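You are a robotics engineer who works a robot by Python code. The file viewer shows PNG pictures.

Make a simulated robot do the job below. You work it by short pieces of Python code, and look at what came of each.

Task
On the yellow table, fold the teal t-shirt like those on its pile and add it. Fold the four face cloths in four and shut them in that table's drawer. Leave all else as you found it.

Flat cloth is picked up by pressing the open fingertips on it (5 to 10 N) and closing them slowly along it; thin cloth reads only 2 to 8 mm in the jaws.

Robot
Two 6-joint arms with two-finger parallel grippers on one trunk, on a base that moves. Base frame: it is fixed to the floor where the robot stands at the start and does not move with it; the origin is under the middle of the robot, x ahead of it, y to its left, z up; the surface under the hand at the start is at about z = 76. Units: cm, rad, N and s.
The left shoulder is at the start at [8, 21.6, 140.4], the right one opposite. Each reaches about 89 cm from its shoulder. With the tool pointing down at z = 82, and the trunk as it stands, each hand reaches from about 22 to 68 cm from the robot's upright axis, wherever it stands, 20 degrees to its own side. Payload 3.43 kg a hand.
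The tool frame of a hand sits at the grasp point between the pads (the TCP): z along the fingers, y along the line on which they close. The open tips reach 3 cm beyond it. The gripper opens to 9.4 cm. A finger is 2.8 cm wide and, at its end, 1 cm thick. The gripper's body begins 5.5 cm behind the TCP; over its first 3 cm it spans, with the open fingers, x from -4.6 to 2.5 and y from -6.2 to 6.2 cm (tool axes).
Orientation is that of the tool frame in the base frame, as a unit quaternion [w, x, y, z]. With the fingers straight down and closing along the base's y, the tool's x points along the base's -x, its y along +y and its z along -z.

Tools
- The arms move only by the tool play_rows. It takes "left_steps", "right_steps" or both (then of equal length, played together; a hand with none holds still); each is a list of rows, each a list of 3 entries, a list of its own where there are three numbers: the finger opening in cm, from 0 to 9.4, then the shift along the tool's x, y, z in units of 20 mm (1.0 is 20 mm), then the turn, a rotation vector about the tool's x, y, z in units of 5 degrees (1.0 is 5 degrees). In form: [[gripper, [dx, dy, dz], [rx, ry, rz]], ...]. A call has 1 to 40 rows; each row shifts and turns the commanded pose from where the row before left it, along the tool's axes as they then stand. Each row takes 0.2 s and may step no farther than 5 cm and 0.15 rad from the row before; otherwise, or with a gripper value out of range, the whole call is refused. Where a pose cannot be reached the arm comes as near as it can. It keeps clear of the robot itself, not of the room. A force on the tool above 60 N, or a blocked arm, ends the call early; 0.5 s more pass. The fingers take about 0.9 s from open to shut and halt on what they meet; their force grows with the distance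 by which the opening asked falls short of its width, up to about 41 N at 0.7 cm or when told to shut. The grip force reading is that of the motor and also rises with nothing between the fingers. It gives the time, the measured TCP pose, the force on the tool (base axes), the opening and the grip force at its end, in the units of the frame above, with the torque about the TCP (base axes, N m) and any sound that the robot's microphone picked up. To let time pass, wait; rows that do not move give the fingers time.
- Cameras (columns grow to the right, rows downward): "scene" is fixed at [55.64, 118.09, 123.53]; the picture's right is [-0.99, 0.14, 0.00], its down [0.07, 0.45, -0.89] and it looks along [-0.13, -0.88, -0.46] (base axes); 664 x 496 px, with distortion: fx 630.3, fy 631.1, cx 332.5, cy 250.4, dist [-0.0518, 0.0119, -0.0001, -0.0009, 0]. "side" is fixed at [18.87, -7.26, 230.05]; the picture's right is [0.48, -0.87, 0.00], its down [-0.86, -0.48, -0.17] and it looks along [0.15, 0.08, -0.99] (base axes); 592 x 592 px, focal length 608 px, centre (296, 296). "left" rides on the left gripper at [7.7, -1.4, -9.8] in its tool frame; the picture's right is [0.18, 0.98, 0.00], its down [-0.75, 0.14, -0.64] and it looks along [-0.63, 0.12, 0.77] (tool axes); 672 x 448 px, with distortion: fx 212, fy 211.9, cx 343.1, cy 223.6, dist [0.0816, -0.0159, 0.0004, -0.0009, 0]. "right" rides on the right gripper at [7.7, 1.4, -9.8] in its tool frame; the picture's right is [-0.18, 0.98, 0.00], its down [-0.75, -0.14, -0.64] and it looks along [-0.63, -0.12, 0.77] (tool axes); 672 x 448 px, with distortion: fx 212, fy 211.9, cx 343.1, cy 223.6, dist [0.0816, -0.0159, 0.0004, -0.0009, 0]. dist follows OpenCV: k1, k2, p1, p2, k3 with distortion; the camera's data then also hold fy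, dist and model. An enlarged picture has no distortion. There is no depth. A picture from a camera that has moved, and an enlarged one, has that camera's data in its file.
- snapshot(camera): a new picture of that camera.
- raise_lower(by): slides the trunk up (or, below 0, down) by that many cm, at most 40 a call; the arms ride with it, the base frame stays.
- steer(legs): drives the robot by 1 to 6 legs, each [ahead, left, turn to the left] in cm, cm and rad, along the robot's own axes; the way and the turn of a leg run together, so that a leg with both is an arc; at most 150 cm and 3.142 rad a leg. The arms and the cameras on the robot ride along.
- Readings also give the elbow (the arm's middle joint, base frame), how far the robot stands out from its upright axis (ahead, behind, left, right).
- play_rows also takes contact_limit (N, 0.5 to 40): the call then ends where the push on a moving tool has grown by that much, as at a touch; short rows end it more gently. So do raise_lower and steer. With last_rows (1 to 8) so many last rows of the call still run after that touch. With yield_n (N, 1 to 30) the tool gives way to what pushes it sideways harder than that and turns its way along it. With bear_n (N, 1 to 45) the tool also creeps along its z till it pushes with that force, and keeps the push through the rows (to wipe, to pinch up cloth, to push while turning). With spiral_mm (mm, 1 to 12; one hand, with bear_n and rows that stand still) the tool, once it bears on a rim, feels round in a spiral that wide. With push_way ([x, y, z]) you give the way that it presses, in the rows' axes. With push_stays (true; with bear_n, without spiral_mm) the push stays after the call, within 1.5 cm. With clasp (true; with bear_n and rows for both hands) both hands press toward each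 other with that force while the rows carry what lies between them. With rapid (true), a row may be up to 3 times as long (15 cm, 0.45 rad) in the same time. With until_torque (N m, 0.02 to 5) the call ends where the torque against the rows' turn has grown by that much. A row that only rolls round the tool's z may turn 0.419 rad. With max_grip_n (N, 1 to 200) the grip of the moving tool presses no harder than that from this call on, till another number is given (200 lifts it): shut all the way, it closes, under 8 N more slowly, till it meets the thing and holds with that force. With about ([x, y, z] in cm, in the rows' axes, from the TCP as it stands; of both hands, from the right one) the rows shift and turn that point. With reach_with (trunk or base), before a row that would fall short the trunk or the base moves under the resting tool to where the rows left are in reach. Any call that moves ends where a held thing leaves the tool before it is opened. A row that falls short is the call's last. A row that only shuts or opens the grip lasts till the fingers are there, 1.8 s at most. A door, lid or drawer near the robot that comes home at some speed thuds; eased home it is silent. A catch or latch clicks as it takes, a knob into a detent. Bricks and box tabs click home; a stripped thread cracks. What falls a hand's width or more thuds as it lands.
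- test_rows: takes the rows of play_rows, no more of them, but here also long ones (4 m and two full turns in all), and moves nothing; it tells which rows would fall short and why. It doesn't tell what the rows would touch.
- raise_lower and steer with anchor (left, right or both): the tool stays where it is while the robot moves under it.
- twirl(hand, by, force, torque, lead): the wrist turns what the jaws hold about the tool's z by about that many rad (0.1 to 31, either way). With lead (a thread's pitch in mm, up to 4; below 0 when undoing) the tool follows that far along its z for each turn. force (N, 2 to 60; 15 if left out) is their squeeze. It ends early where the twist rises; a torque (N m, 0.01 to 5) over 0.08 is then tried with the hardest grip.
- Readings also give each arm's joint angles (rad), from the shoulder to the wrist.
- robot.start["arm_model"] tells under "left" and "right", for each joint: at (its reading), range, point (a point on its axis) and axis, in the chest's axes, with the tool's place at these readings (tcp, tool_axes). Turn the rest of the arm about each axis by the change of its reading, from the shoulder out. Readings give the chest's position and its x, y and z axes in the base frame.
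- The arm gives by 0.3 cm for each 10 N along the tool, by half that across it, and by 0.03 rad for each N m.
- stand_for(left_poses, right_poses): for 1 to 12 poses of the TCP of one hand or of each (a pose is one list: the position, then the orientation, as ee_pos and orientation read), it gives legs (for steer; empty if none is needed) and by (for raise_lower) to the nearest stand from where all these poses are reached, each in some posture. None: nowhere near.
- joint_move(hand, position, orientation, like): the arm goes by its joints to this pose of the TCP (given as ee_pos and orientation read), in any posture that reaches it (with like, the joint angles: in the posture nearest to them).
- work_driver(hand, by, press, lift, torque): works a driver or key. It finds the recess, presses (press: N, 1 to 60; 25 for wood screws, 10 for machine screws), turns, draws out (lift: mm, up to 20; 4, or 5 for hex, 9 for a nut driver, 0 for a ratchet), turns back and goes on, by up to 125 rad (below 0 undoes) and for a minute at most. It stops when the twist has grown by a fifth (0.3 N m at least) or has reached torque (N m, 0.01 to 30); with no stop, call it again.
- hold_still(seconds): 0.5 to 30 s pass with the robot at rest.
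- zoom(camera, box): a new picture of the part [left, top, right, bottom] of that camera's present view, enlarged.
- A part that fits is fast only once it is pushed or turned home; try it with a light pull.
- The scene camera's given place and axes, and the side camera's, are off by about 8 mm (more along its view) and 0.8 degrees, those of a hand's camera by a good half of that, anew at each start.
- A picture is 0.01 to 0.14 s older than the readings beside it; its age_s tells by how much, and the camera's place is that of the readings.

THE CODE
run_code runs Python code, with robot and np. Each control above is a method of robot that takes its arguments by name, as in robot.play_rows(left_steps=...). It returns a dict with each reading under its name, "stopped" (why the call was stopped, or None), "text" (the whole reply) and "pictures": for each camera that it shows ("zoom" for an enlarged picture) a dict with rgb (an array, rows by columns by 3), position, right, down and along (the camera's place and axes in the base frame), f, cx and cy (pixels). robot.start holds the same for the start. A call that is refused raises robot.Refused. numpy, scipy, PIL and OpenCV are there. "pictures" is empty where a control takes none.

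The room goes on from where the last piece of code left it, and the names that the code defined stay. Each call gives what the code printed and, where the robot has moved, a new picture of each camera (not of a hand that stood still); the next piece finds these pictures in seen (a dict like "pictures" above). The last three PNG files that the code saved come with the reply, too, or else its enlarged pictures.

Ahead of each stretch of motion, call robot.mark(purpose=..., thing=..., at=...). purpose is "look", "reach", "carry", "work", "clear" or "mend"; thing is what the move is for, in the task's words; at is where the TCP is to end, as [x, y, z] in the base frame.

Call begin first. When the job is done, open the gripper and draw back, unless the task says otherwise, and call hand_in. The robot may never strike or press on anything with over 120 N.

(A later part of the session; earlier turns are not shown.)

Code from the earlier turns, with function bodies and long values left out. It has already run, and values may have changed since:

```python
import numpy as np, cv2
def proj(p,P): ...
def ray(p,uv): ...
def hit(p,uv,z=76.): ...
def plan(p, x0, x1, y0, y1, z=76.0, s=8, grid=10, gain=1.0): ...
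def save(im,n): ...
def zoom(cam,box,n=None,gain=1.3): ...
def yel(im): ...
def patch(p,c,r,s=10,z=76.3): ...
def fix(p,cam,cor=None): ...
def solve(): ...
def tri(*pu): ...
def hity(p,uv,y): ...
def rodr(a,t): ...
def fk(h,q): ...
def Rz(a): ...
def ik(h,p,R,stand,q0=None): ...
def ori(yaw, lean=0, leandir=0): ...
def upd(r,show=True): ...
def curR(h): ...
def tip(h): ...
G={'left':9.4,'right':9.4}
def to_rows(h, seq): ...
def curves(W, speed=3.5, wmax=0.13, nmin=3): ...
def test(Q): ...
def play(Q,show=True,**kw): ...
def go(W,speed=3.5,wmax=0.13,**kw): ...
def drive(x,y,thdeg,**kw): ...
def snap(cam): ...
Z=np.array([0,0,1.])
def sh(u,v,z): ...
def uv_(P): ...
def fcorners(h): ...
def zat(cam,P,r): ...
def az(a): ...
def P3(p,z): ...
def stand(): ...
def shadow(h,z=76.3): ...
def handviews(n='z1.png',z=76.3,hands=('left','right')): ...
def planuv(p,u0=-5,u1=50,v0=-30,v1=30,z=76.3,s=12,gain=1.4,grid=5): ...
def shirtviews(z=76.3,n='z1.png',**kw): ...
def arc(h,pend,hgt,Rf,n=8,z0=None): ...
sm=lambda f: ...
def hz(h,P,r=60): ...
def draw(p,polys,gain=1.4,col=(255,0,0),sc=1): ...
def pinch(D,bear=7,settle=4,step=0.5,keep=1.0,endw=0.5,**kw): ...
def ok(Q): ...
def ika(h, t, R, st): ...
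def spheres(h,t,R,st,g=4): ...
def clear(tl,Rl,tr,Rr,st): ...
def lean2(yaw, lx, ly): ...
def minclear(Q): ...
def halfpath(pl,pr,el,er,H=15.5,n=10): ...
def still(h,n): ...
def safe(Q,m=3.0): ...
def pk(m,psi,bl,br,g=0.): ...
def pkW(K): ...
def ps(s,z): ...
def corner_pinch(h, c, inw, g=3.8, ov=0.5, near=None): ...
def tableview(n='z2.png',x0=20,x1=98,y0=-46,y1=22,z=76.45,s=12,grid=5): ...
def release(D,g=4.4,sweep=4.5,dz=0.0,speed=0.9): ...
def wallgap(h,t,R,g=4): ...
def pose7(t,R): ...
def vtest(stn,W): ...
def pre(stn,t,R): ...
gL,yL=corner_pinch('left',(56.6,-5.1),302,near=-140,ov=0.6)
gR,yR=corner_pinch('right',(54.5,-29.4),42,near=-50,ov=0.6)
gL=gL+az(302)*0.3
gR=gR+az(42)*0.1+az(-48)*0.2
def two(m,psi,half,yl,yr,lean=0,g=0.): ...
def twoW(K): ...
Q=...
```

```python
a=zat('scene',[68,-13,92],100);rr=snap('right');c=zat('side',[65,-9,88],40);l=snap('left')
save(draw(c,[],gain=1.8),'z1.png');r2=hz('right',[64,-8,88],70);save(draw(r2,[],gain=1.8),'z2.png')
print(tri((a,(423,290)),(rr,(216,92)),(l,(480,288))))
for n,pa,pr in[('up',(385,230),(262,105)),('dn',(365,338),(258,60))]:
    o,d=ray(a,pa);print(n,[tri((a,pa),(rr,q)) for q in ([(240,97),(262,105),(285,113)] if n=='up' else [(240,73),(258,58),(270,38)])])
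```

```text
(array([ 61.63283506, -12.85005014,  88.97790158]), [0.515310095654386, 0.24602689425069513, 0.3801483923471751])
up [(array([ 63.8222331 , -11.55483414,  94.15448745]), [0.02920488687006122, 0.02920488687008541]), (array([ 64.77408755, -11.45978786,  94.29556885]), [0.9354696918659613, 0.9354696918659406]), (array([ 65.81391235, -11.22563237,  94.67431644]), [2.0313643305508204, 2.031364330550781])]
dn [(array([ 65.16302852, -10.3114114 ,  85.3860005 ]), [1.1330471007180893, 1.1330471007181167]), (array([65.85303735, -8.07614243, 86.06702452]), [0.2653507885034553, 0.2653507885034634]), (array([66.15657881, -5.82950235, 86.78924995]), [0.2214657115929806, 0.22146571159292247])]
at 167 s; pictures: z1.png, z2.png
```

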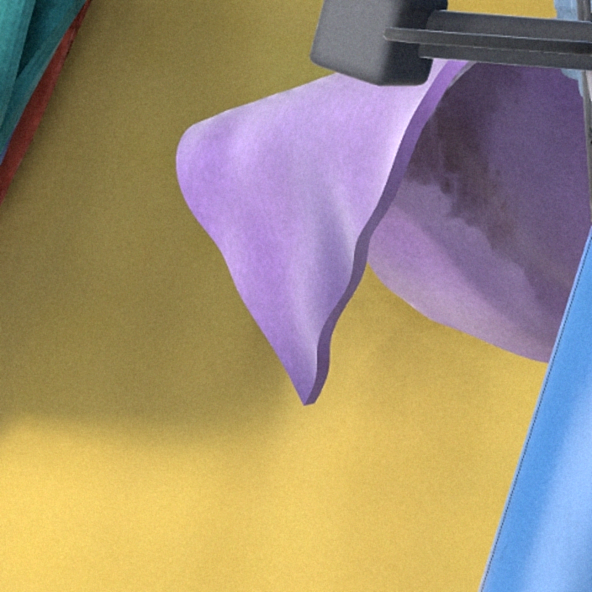

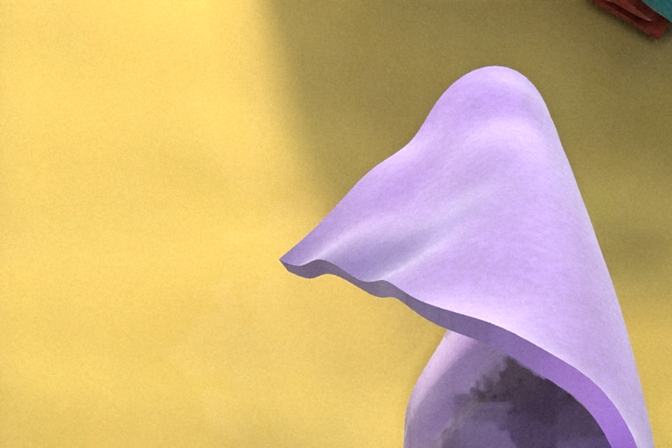

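```python
a=zat('scene',[68,-13,92],100);c=zat('side',[65,-9,88],40)
save(np.hstack([draw(a,[],gain=1.9),draw(c,[],gain=1.8)[:498]]),'z1.png')
RL=ori(20,64,20);tg=np.array([63.5,-10.7,89.8])
Q=curves({'left':[(np.array([52,-3,92.]),ori(-40,25,10),5.5),(tg-RL[:,2]*7,RL,6.5)]},speed=3,wmax=0.14)
print(minclear(Q));safe(Q)
robot.mark(purpose='mend',thing='purple face cloth (take the slipped corner again)',at=(tg-3*RL[:,2]).tolist())
play(Q)
l=snap('left');a=zat('scene',[62,-13,90],50)
save(draw(l,[],gain=1.8),'z2.png');save(draw(a,[],gain=1.9),'z3.png')
```

```text
[15.8 15.6 15.4 15.2 15.  14.8 14.6 14.4 13.6 12.  10.4  9.4  8.8  8.
  7.3  6.5  5.7  5.2  5.2  5.4  5.5]
t 174.1 stop None base [-1.59, -10.13, -0.035] chest [-1.29, -9.51, 138.83]
  left tip [ 57.58 -12.87  92.95] F [0.0, 1.8, 1.2] w 6.49 gf 0.1 q [-0.773, 0.232, 0.0, 1.422, -1.051, -1.239, 1.304] elb [15.6, 3.1, 104.4]
  right tip [ 69.99 -12.93 107.54] F [0.3, -2.1, -0.1] w 0.4 gf 40.8 q [-0.291, 0.806, 0.0, 1.299, 0.07, -1.724, 1.232] elb [33.7, -24.1, 116.4]
  > left joints allow a turn about the tool's z of: [4.189, -1.571]
  > stops so far: 1
at 174 s; pictures: scene, left, side, z1.png, z2.png, z3.png
```

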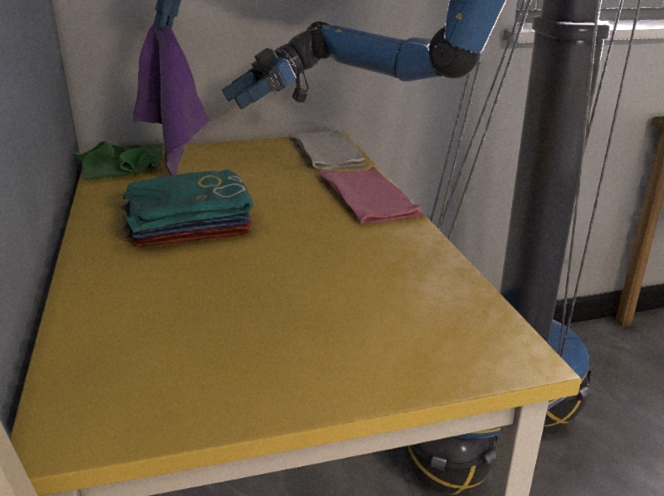

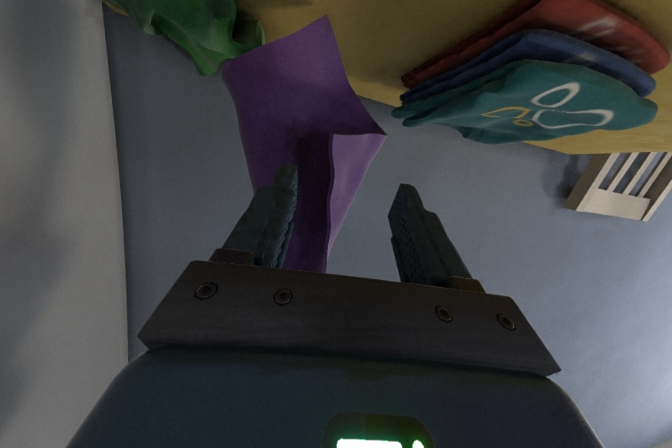

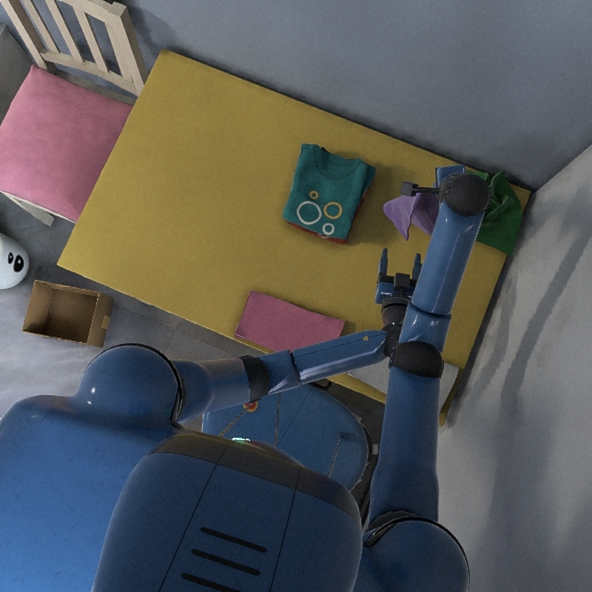

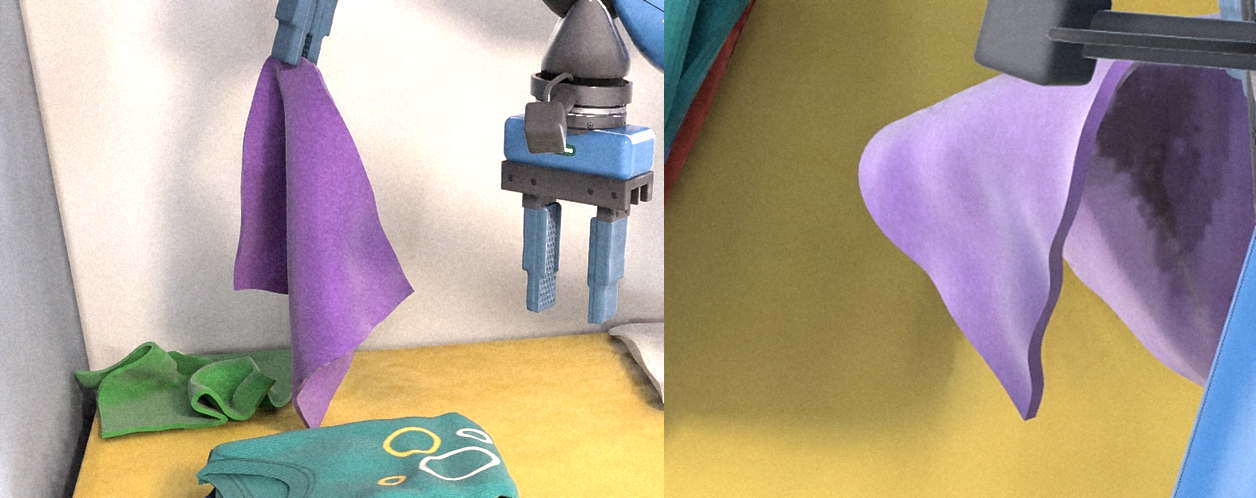

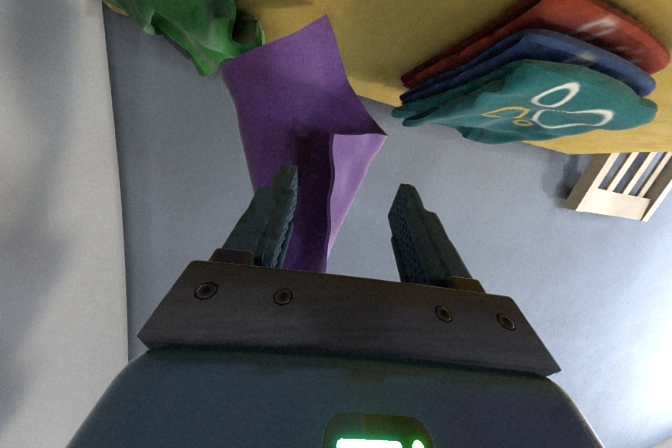

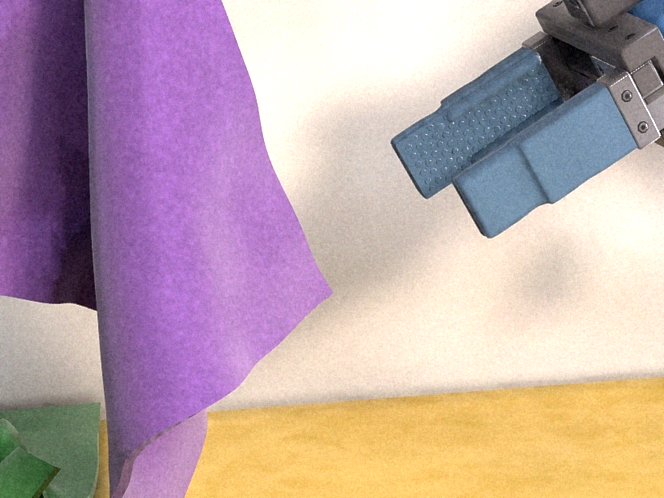

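```python
X,e=tri((l,(331,134)),(a,(332,292)));print(X,e)
tg=X+np.array([2.2,1.5,0.5])
play(safe(curves({'left':[(tg-RL[:,2]*3.5-Z*0.3,RL,6.5),(tg,RL,5.5)]},speed=1.6)),show=False)
r=upd(robot.play_rows(left_steps=[[g,[0,0,0],[0,0,0]] for g in(4.2,2.8,1.4,0,0)]));G['left']=0
handviews(z=None,hands=('left',));save(draw(zat('scene',[65,-13,92],60),[],gain=1.9),'z3.png')
```

```text
[ 62.27688041 -12.67673234  88.67377305] [0.1867025499577824, 0.18670254995777597]
t 179.3 stop None base [-1.59, -10.13, -0.035] chest [-1.29, -9.51, 138.83]
  left tip [ 64.51 -11.12  89.16] F [1.2, 1.0, 1.1] w 0.29 gf 40.5 q [-0.646, 0.379, 0.0, 1.087, -1.105, -1.047, 1.417] elb [20.5, 1.2, 106.5]
  right tip [ 69.99 -12.93 107.54] F [0.3, -2.1, -0.2] w 0.4 gf 41.2 q [-0.291, 0.806, 0.0, 1.299, 0.07, -1.724, 1.232] elb [33.7, -24.1, 116.4]
  > left joints allow a turn about the tool's z of: [4.363, -1.571]
  > stops so far: 1
at 180 s; pictures: scene, left, side, z1.png, z3.png
```

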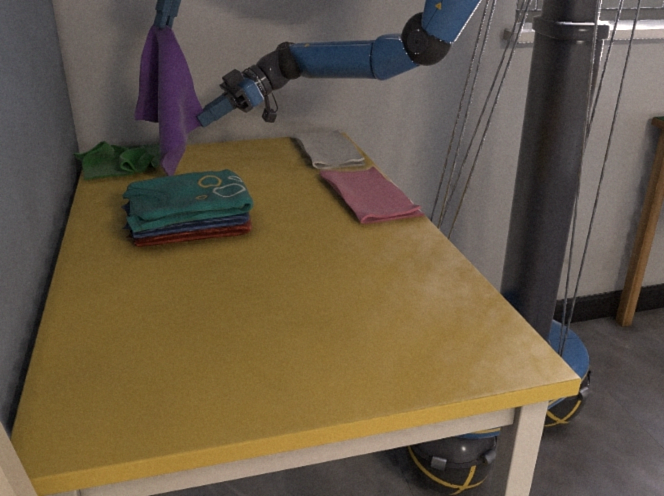

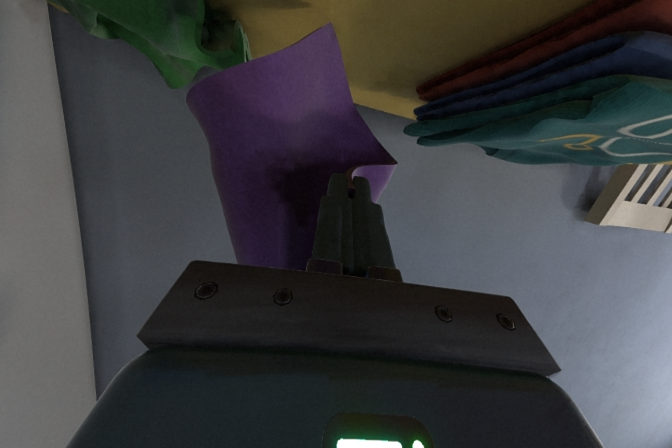

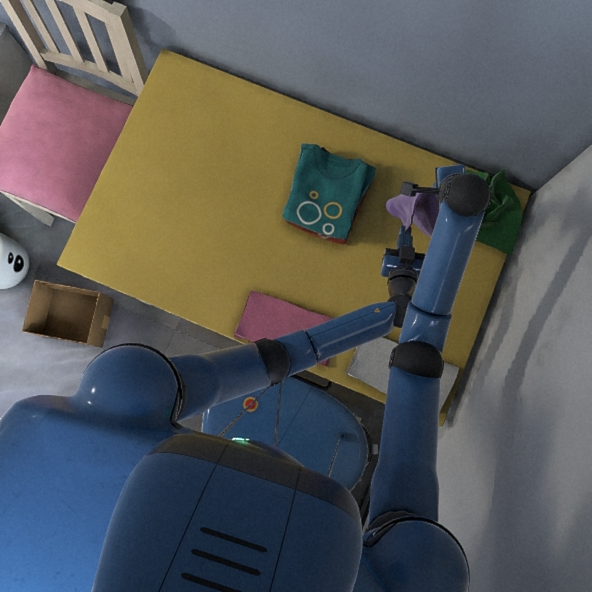

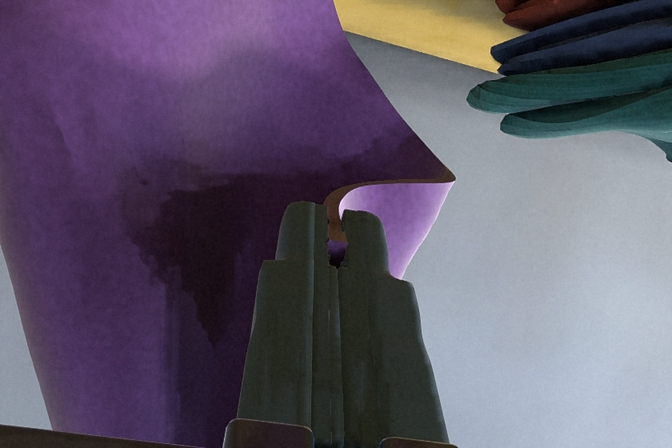

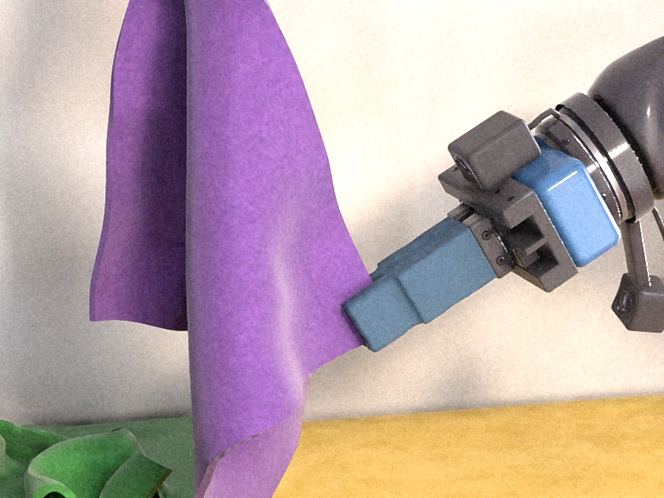

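```python
Q=curves({'left':[(np.array([63,-6.5,95.5]),ori(-25,38,15),0),(np.array([63.5,-8,100.]),ori(-65,18,8),0),(np.array([63.6,-8.7,101.2]),ori(-84,12,6),0)],
 'right':[(np.array([68.5,-21,106.3]),ori(-50,18,15),0),(np.array([66.8,-27,103.]),ori(-43,14,8),0),(np.array([65.7,-28.8,100.9]),ori(-39,12,6),0)]},speed=1.6,wmax=0.12)
print(minclear(Q),np.round([np.linalg.norm(a[0]-b[0]) for a,b in zip(Q['left'],Q['right'])],1));safe(Q)
robot.mark(purpose='mend',thing='purple face cloth (spread it by two corners)',at=[63,-8.7,104])
play(Q)
save(draw(zat('scene',[65,-19,88],75),[],gain=1.9),'z3.png')
```

```text
[10.2 10.2  9.7  9.   8.8  8.9  8.3  6.7  5.6  4.9  4.5  4.4  4.6  4.9
  5.2  5.5  5.8  6.1  6.2] [19.1 18.7 18.4 18.3 18.4 18.5 18.7 18.8 19.  19.  19.  19.1 19.2 19.3
 19.5 19.8 20.  20.1 20.2]
t 183.8 stop None base [-1.59, -10.13, -0.035] chest [-1.3, -9.51, 138.83]
  left tip [ 63.54  -8.7  101.22] F [-0.5, 1.0, -1.7] w 0.26 gf 40.3 q [-0.351, 0.667, 0.0, 1.391, -0.098, -1.861, -1.119] elb [30.9, 2.2, 112.6]
  right tip [ 65.59 -28.8  100.88] F [1.8, -0.9, 0.7] w 0.4 gf 41.3 q [-0.073, 0.656, 0.0, 1.4, 0.012, -1.848, 0.733] elb [30.9, -30.4, 112.4]
  > left joints allow a turn about the tool's z of: [1.745, -4.014]
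  > right joints allow a turn about the tool's z of: [2.269, -3.665]
  > stops so far: 1
at 184 s; pictures: scene, right, left, side, z3.png
```

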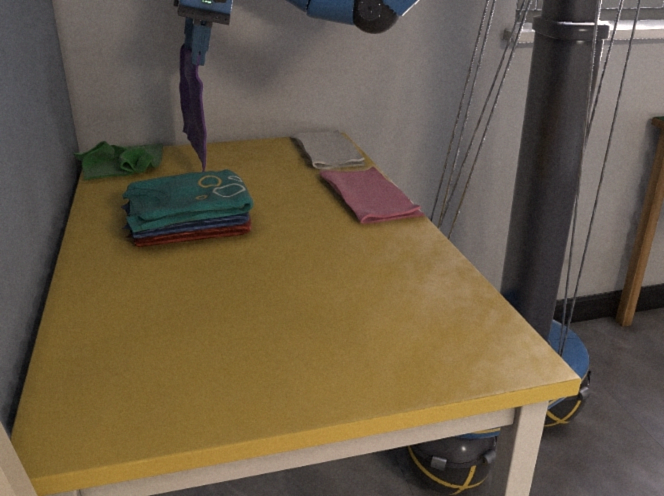

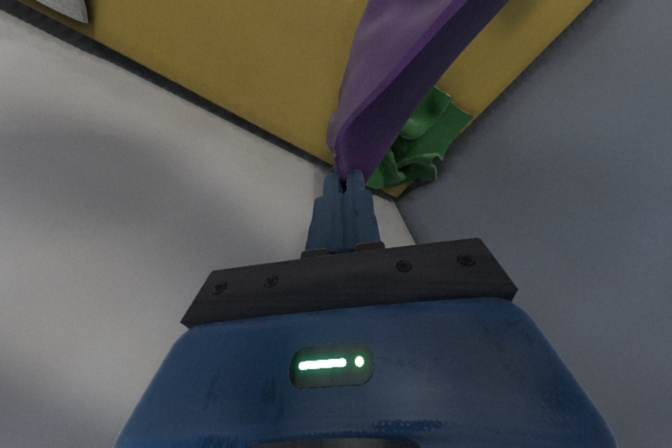

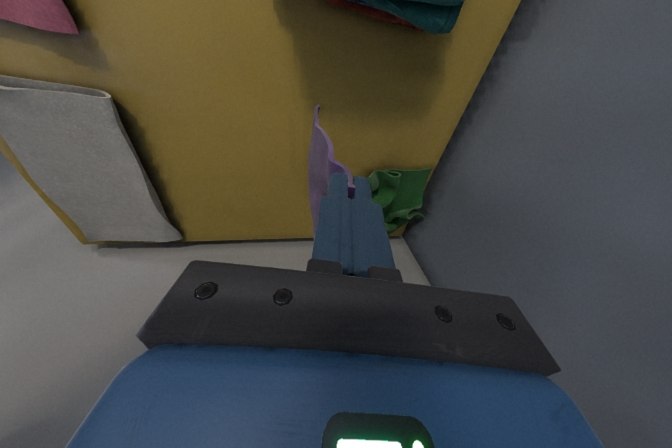

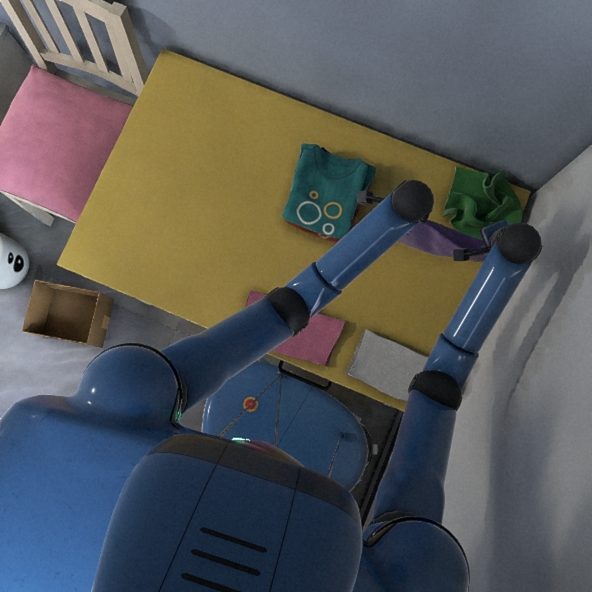

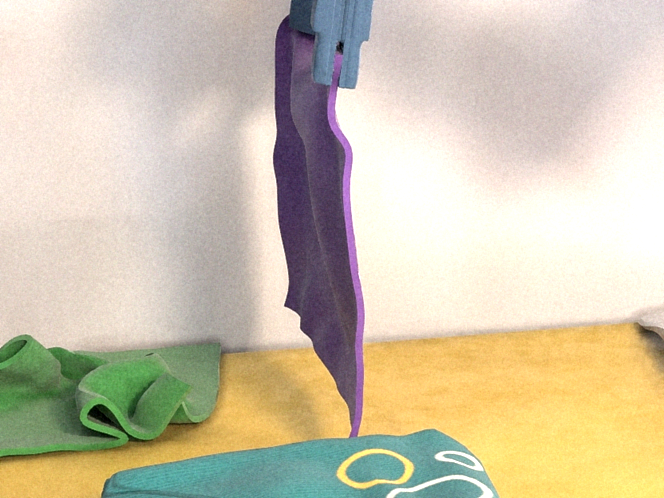

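```python
def ln(x,z): return (x,-18.75+(x-64.6)*np.tan(np.radians(6)),z)
robot.mark(purpose='work',thing='purple face cloth (lay its far half down)',at=list(ln(43.5,91.5)))
Q=curves(twoW([(ln(62,98.2),96,10.1,-84,-39,14),(ln(57,95),96,10.1,-84,-39,15),(ln(50,91.5),96,10.1,-84,-39,15),(ln(43.5,88.7),96,10.1,-84,-42,12)]),speed=2.0)
print(minclear(Q));play(safe(Q))
save(draw(zat('scene',[52,-19,82],65),[],gain=1.9),'z3.png');tableview(x0=35,x1=75,y0=-42,y1=2,s=18)
save(np.hstack([plan(snap(h),40,70,-40,0,z=76.4,s=15,grid=5,gain=1.7) for h in('left','right')]),'z1.png')
```

```text
[6.2 6.2 6.2 6.2 6.2 6.2 6.2 6.2 6.2 6.2 6.1 6.  5.9 5.9 5.8]
t 187.2 stop None base [-1.59, -10.13, -0.035] chest [-1.32, -9.52, 138.83]
  left tip [ 42.37 -10.81  88.81] F [1.1, 0.9, 0.4] w 0.26 gf 41.4 q [-0.625, 0.099, 0.0, 1.862, -0.157, -1.812, -0.857] elb [13.2, 7.3, 103.2]
  right tip [ 44.59 -31.18  88.63] F [0.5, -0.2, 0.2] w 0.4 gf 40.7 q [-0.023, -0.014, 0.0, 1.99, 0.026, -1.768, 0.723] elb [9.1, -31.41, 102.6]
  > left joints allow a turn about the tool's z of: [2.094, -3.84]
  > right joints allow a turn about the tool's z of: [2.269, -3.665]
  > stops so far: 1
at 187 s; pictures: scene, right, left, side, z3.png, z2.png, z1.png
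```

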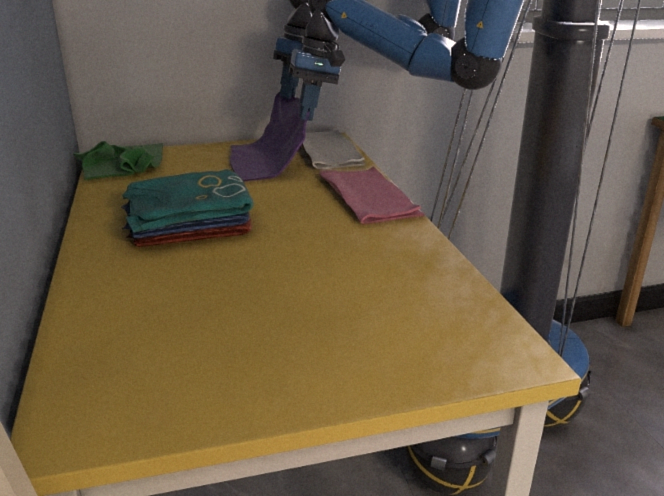

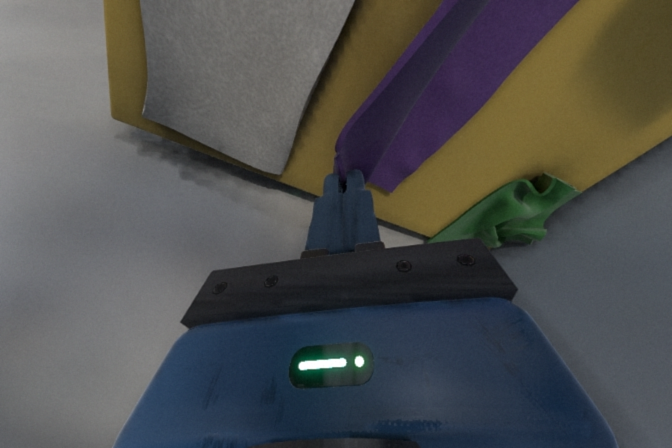

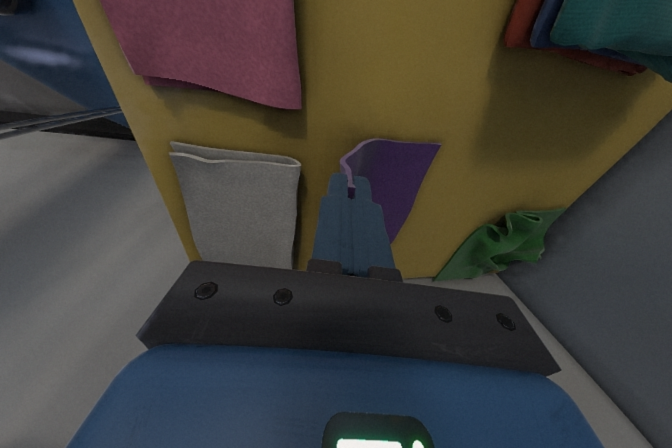

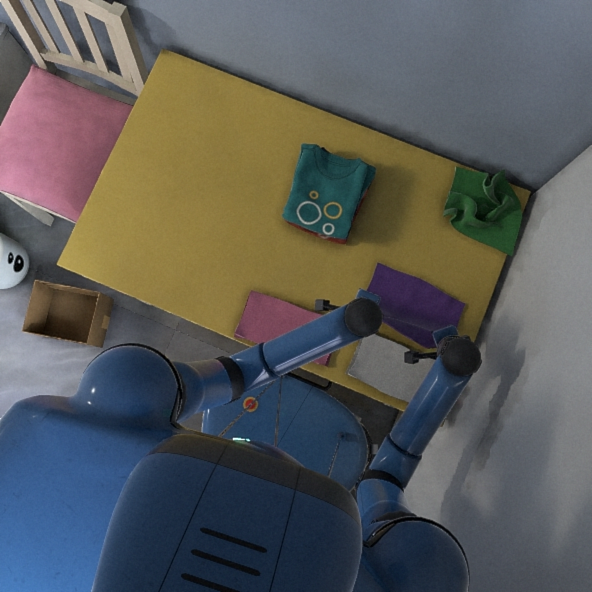

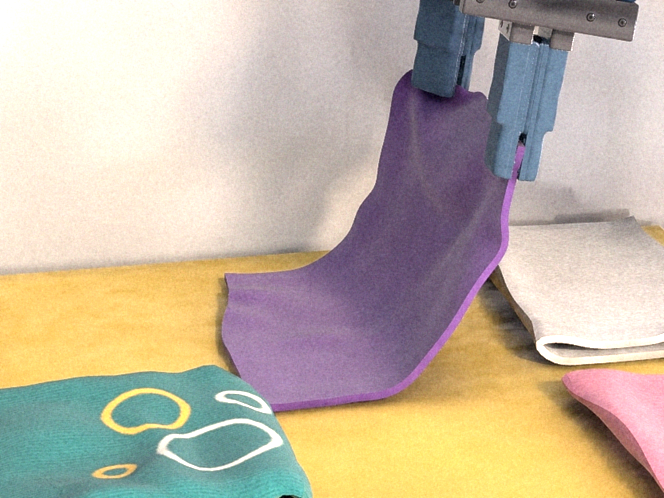

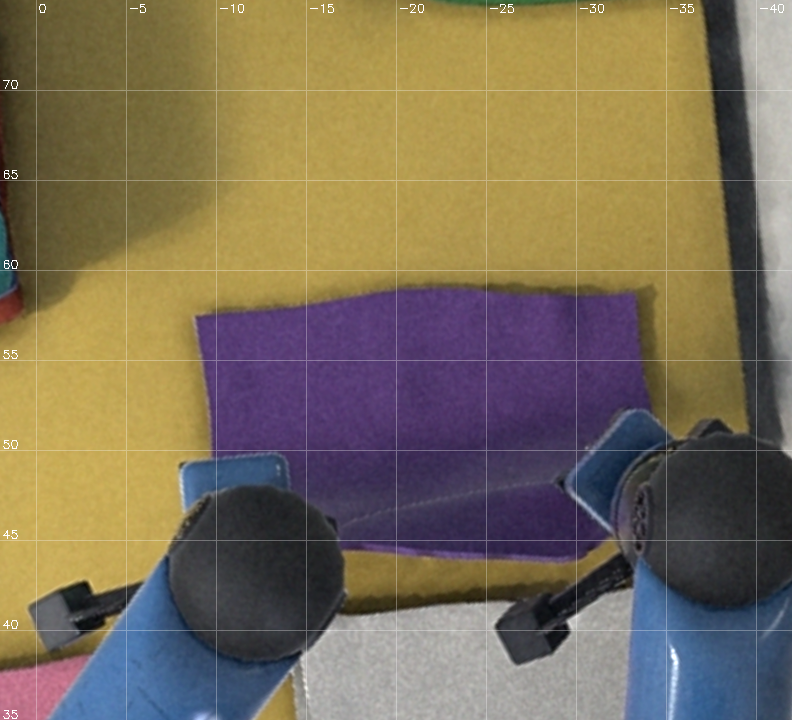

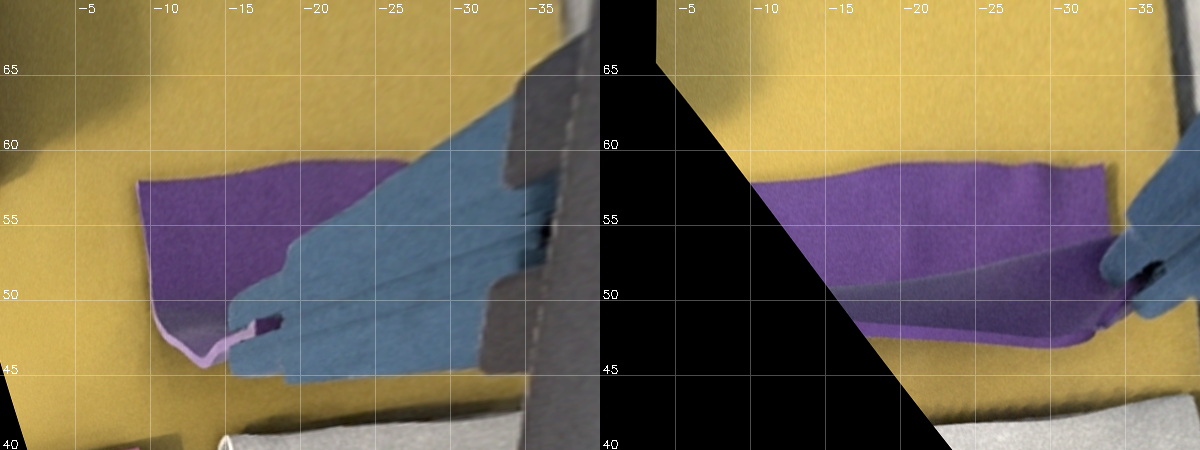

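```python
eL=np.array([55.2,-10.5,77.9]);eR=np.array([55.3,-30.2,78.0])
tl,tr=tip('left'),tip('right')
def foldon(t,e,Rs):
    out=[]
    for (s,z),R in zip([(0.13,87.4),(0.42,85.7),(0.77,82.3),(1,None)],Rs):
        p=t+(e-t)*s;p[2]=z or e[2];out.append((p,R,0.))
    return out
Q=curves({'left':foldon(tl,eL,[ori(-84,8,6),ori(-85,2,6),ori(-86,5,186),ori(-87,10,186)]),'right':foldon(tr,eR,[ori(-58,8,6),ori(-85,2,6),ori(-115,2,160),ori(-130,5,140)])},speed=1.8,wmax=0.14)
print(minclear(Q));safe(Q)
robot.mark(purpose='work',thing='purple face cloth (first fold)',at=(eR+3*Z).tolist())
play(Q)
save(draw(zat('scene',[52,-19,79],45),[],gain=1.9),'z3.png');handviews('z2.png',z=None)
save(np.hstack([plan(snap(h),40,70,-40,0,z=76.5,s=15,grid=5,gain=1.7) for h in('left','right')]),'z1.png')
```

```text
[5.7 5.1 4.5 4.  3.6 3.6 3.8 4.1 4.6 5.3 6.1 6.7 7.4 7.9 8.1]
t 190.9 stop None base [-1.6, -10.13, -0.035] chest [-1.32, -9.52, 138.83]
  left tip [ 55.15 -10.6   77.76] F [-1.3, 0.4, 1.1] w 0.26 gf 41.3 q [-0.363, 0.756, 0.0, 0.475, 0.091, -1.386, -1.141] elb [32.8, 1.1, 115.0]
  right tip [ 55.34 -30.25  78.11] F [0.5, -0.1, 0.4] w 0.4 gf 40.7 q [-0.031, 0.466, 0.0, 1.012, 0.052, -1.541, 2.267] elb [25.5, -31.4, 108.1]
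  > left joints allow a turn about the tool's z of: [1.745, -4.014]
  > right joints allow a turn about the tool's z of: [0.698, -5.236]
  > stops so far: 1
at 191 s; pictures: scene, right, left, side, z3.png, z2.png, z1.png
```

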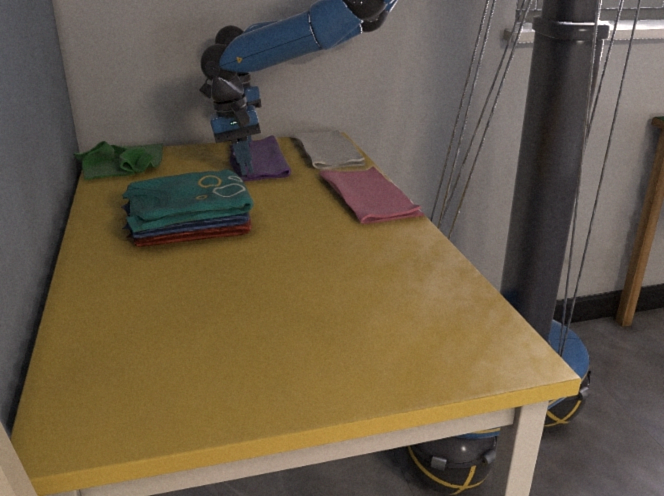

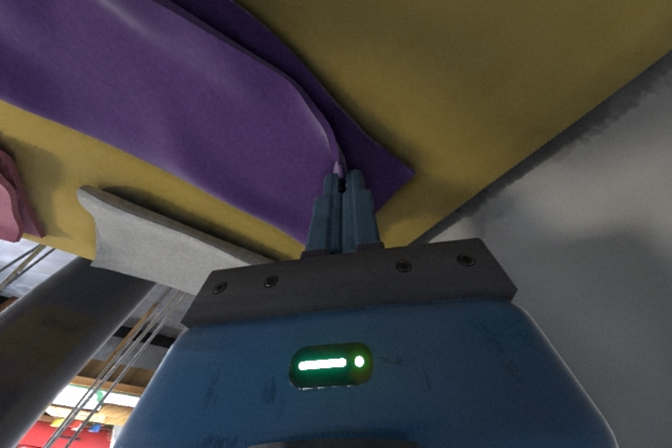

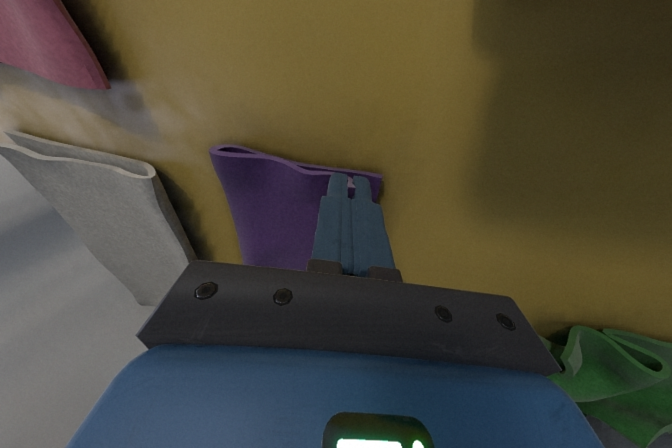

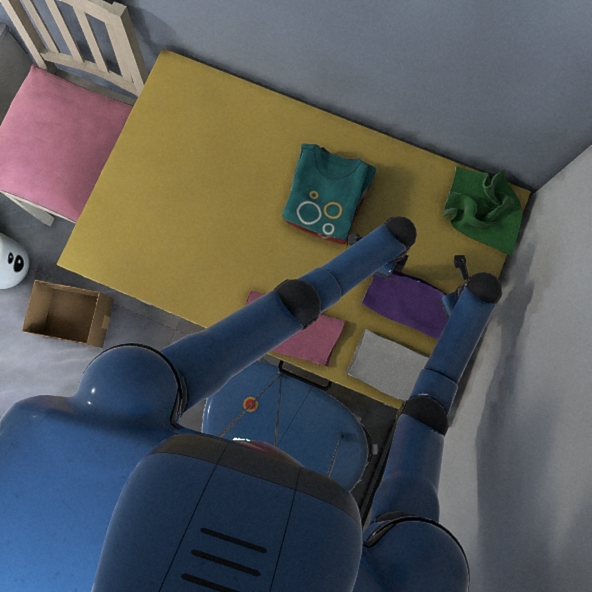

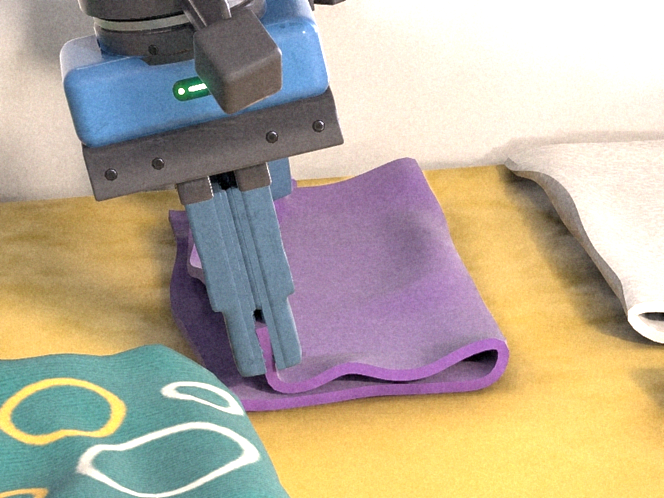

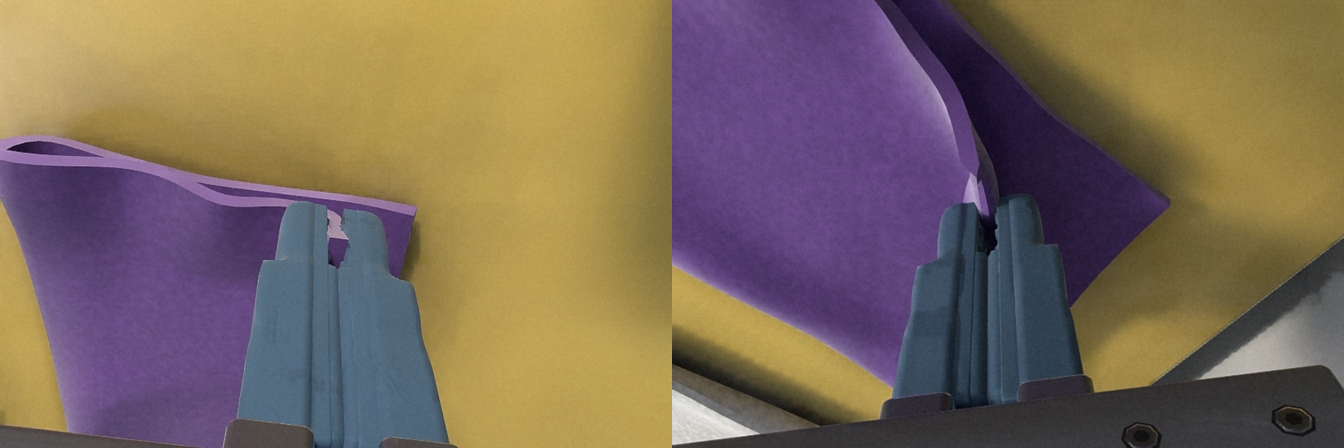

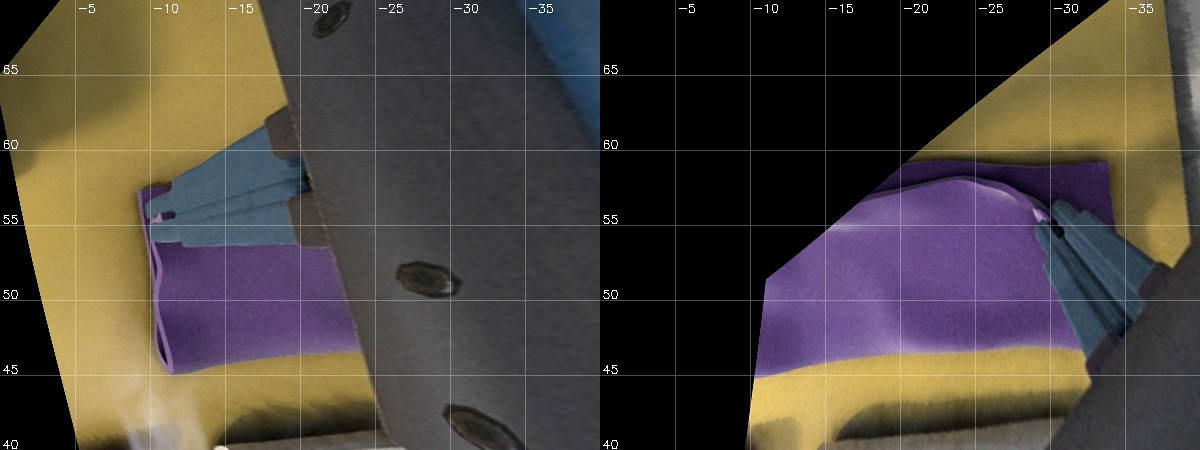

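```python
robot.mark(purpose='clear',thing='purple face cloth',at=[62,-29,88])
W={'left':[(tip('left')+Z*0.5+az(3)*0.4,curR('left'),1.5),(tip('left')+Z*1.2+az(3)*2.0,ori(-87,4,186),4.6),(np.array([60,-10.5,82.5]),ori(-80,12,-10),4.6),(np.array([66,-11,85.]),ori(-60,25,-15),4.6)],
 'right':[(tip('right')+Z*0.4+az(-42)*0.4,curR('right'),1.5),(tip('right')+Z*1.0+az(-42)*1.9,curR('right'),4.6),(np.array([59,-30.5,82.5]),ori(-115,5,0),4.6),(np.array([62,-30,85.]),ori(-80,10,0),4.6)]}
Q=curves({h:w[:2] for h,w in W.items()},speed=0.9);play(safe(Q),show=False)
Q=curves({h:w[2:] for h,w in W.items()},speed=3);print(minclear(Q));play(safe(Q))
tableview(x0=38,x1=98,y0=-42,y1=2,s=14)
cg=[79,-20,78]
A_sc=zat('scene',cg,25);A_sd=zat('side',cg,25);A_l=hz('left',cg,45);A_r=hz('right',cg,45)
save(np.hstack([draw(A_sc,[],gain=2.2),draw(A_sd,[],gain=1.9)[50:548]]),'z3.png');save(np.hstack([draw(A_l,[],gain=2.2),draw(A_r,[],gain=2.2)]),'z1.png')
```

```text
[8.9 8.  6.9 5.9 5.1 4.5 4.2 4.2 4.4 4.5]
t 194.7 stop None base [-1.59, -10.13, -0.035] chest [-1.29, -9.52, 138.83]
  left tip [ 65.94 -11.04  85.03] F [-0.4, -0.1, 0.6] w 4.64 gf 0.1 q [-0.36, 0.513, 0.0, 1.087, -0.066, -1.166, -0.639] elb [26.8, 3.7, 109.1]
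  right tip [ 62.09 -30.05  84.95] F [0.1, -0.7, 0.9] w 4.6 gf 0.1 q [-0.059, 0.487, 0.0, 1.187, -0.003, -1.504, 1.426] elb [26.1, -30.8, 108.6]
  > left joints allow a turn about the tool's z of: [2.269, -3.665]
  > right joints allow a turn about the tool's z of: [1.571, -4.363]
  > stops so far: 1
at 195 s; pictures: scene, right, left, side, z2.png, z3.png, z1.png
```

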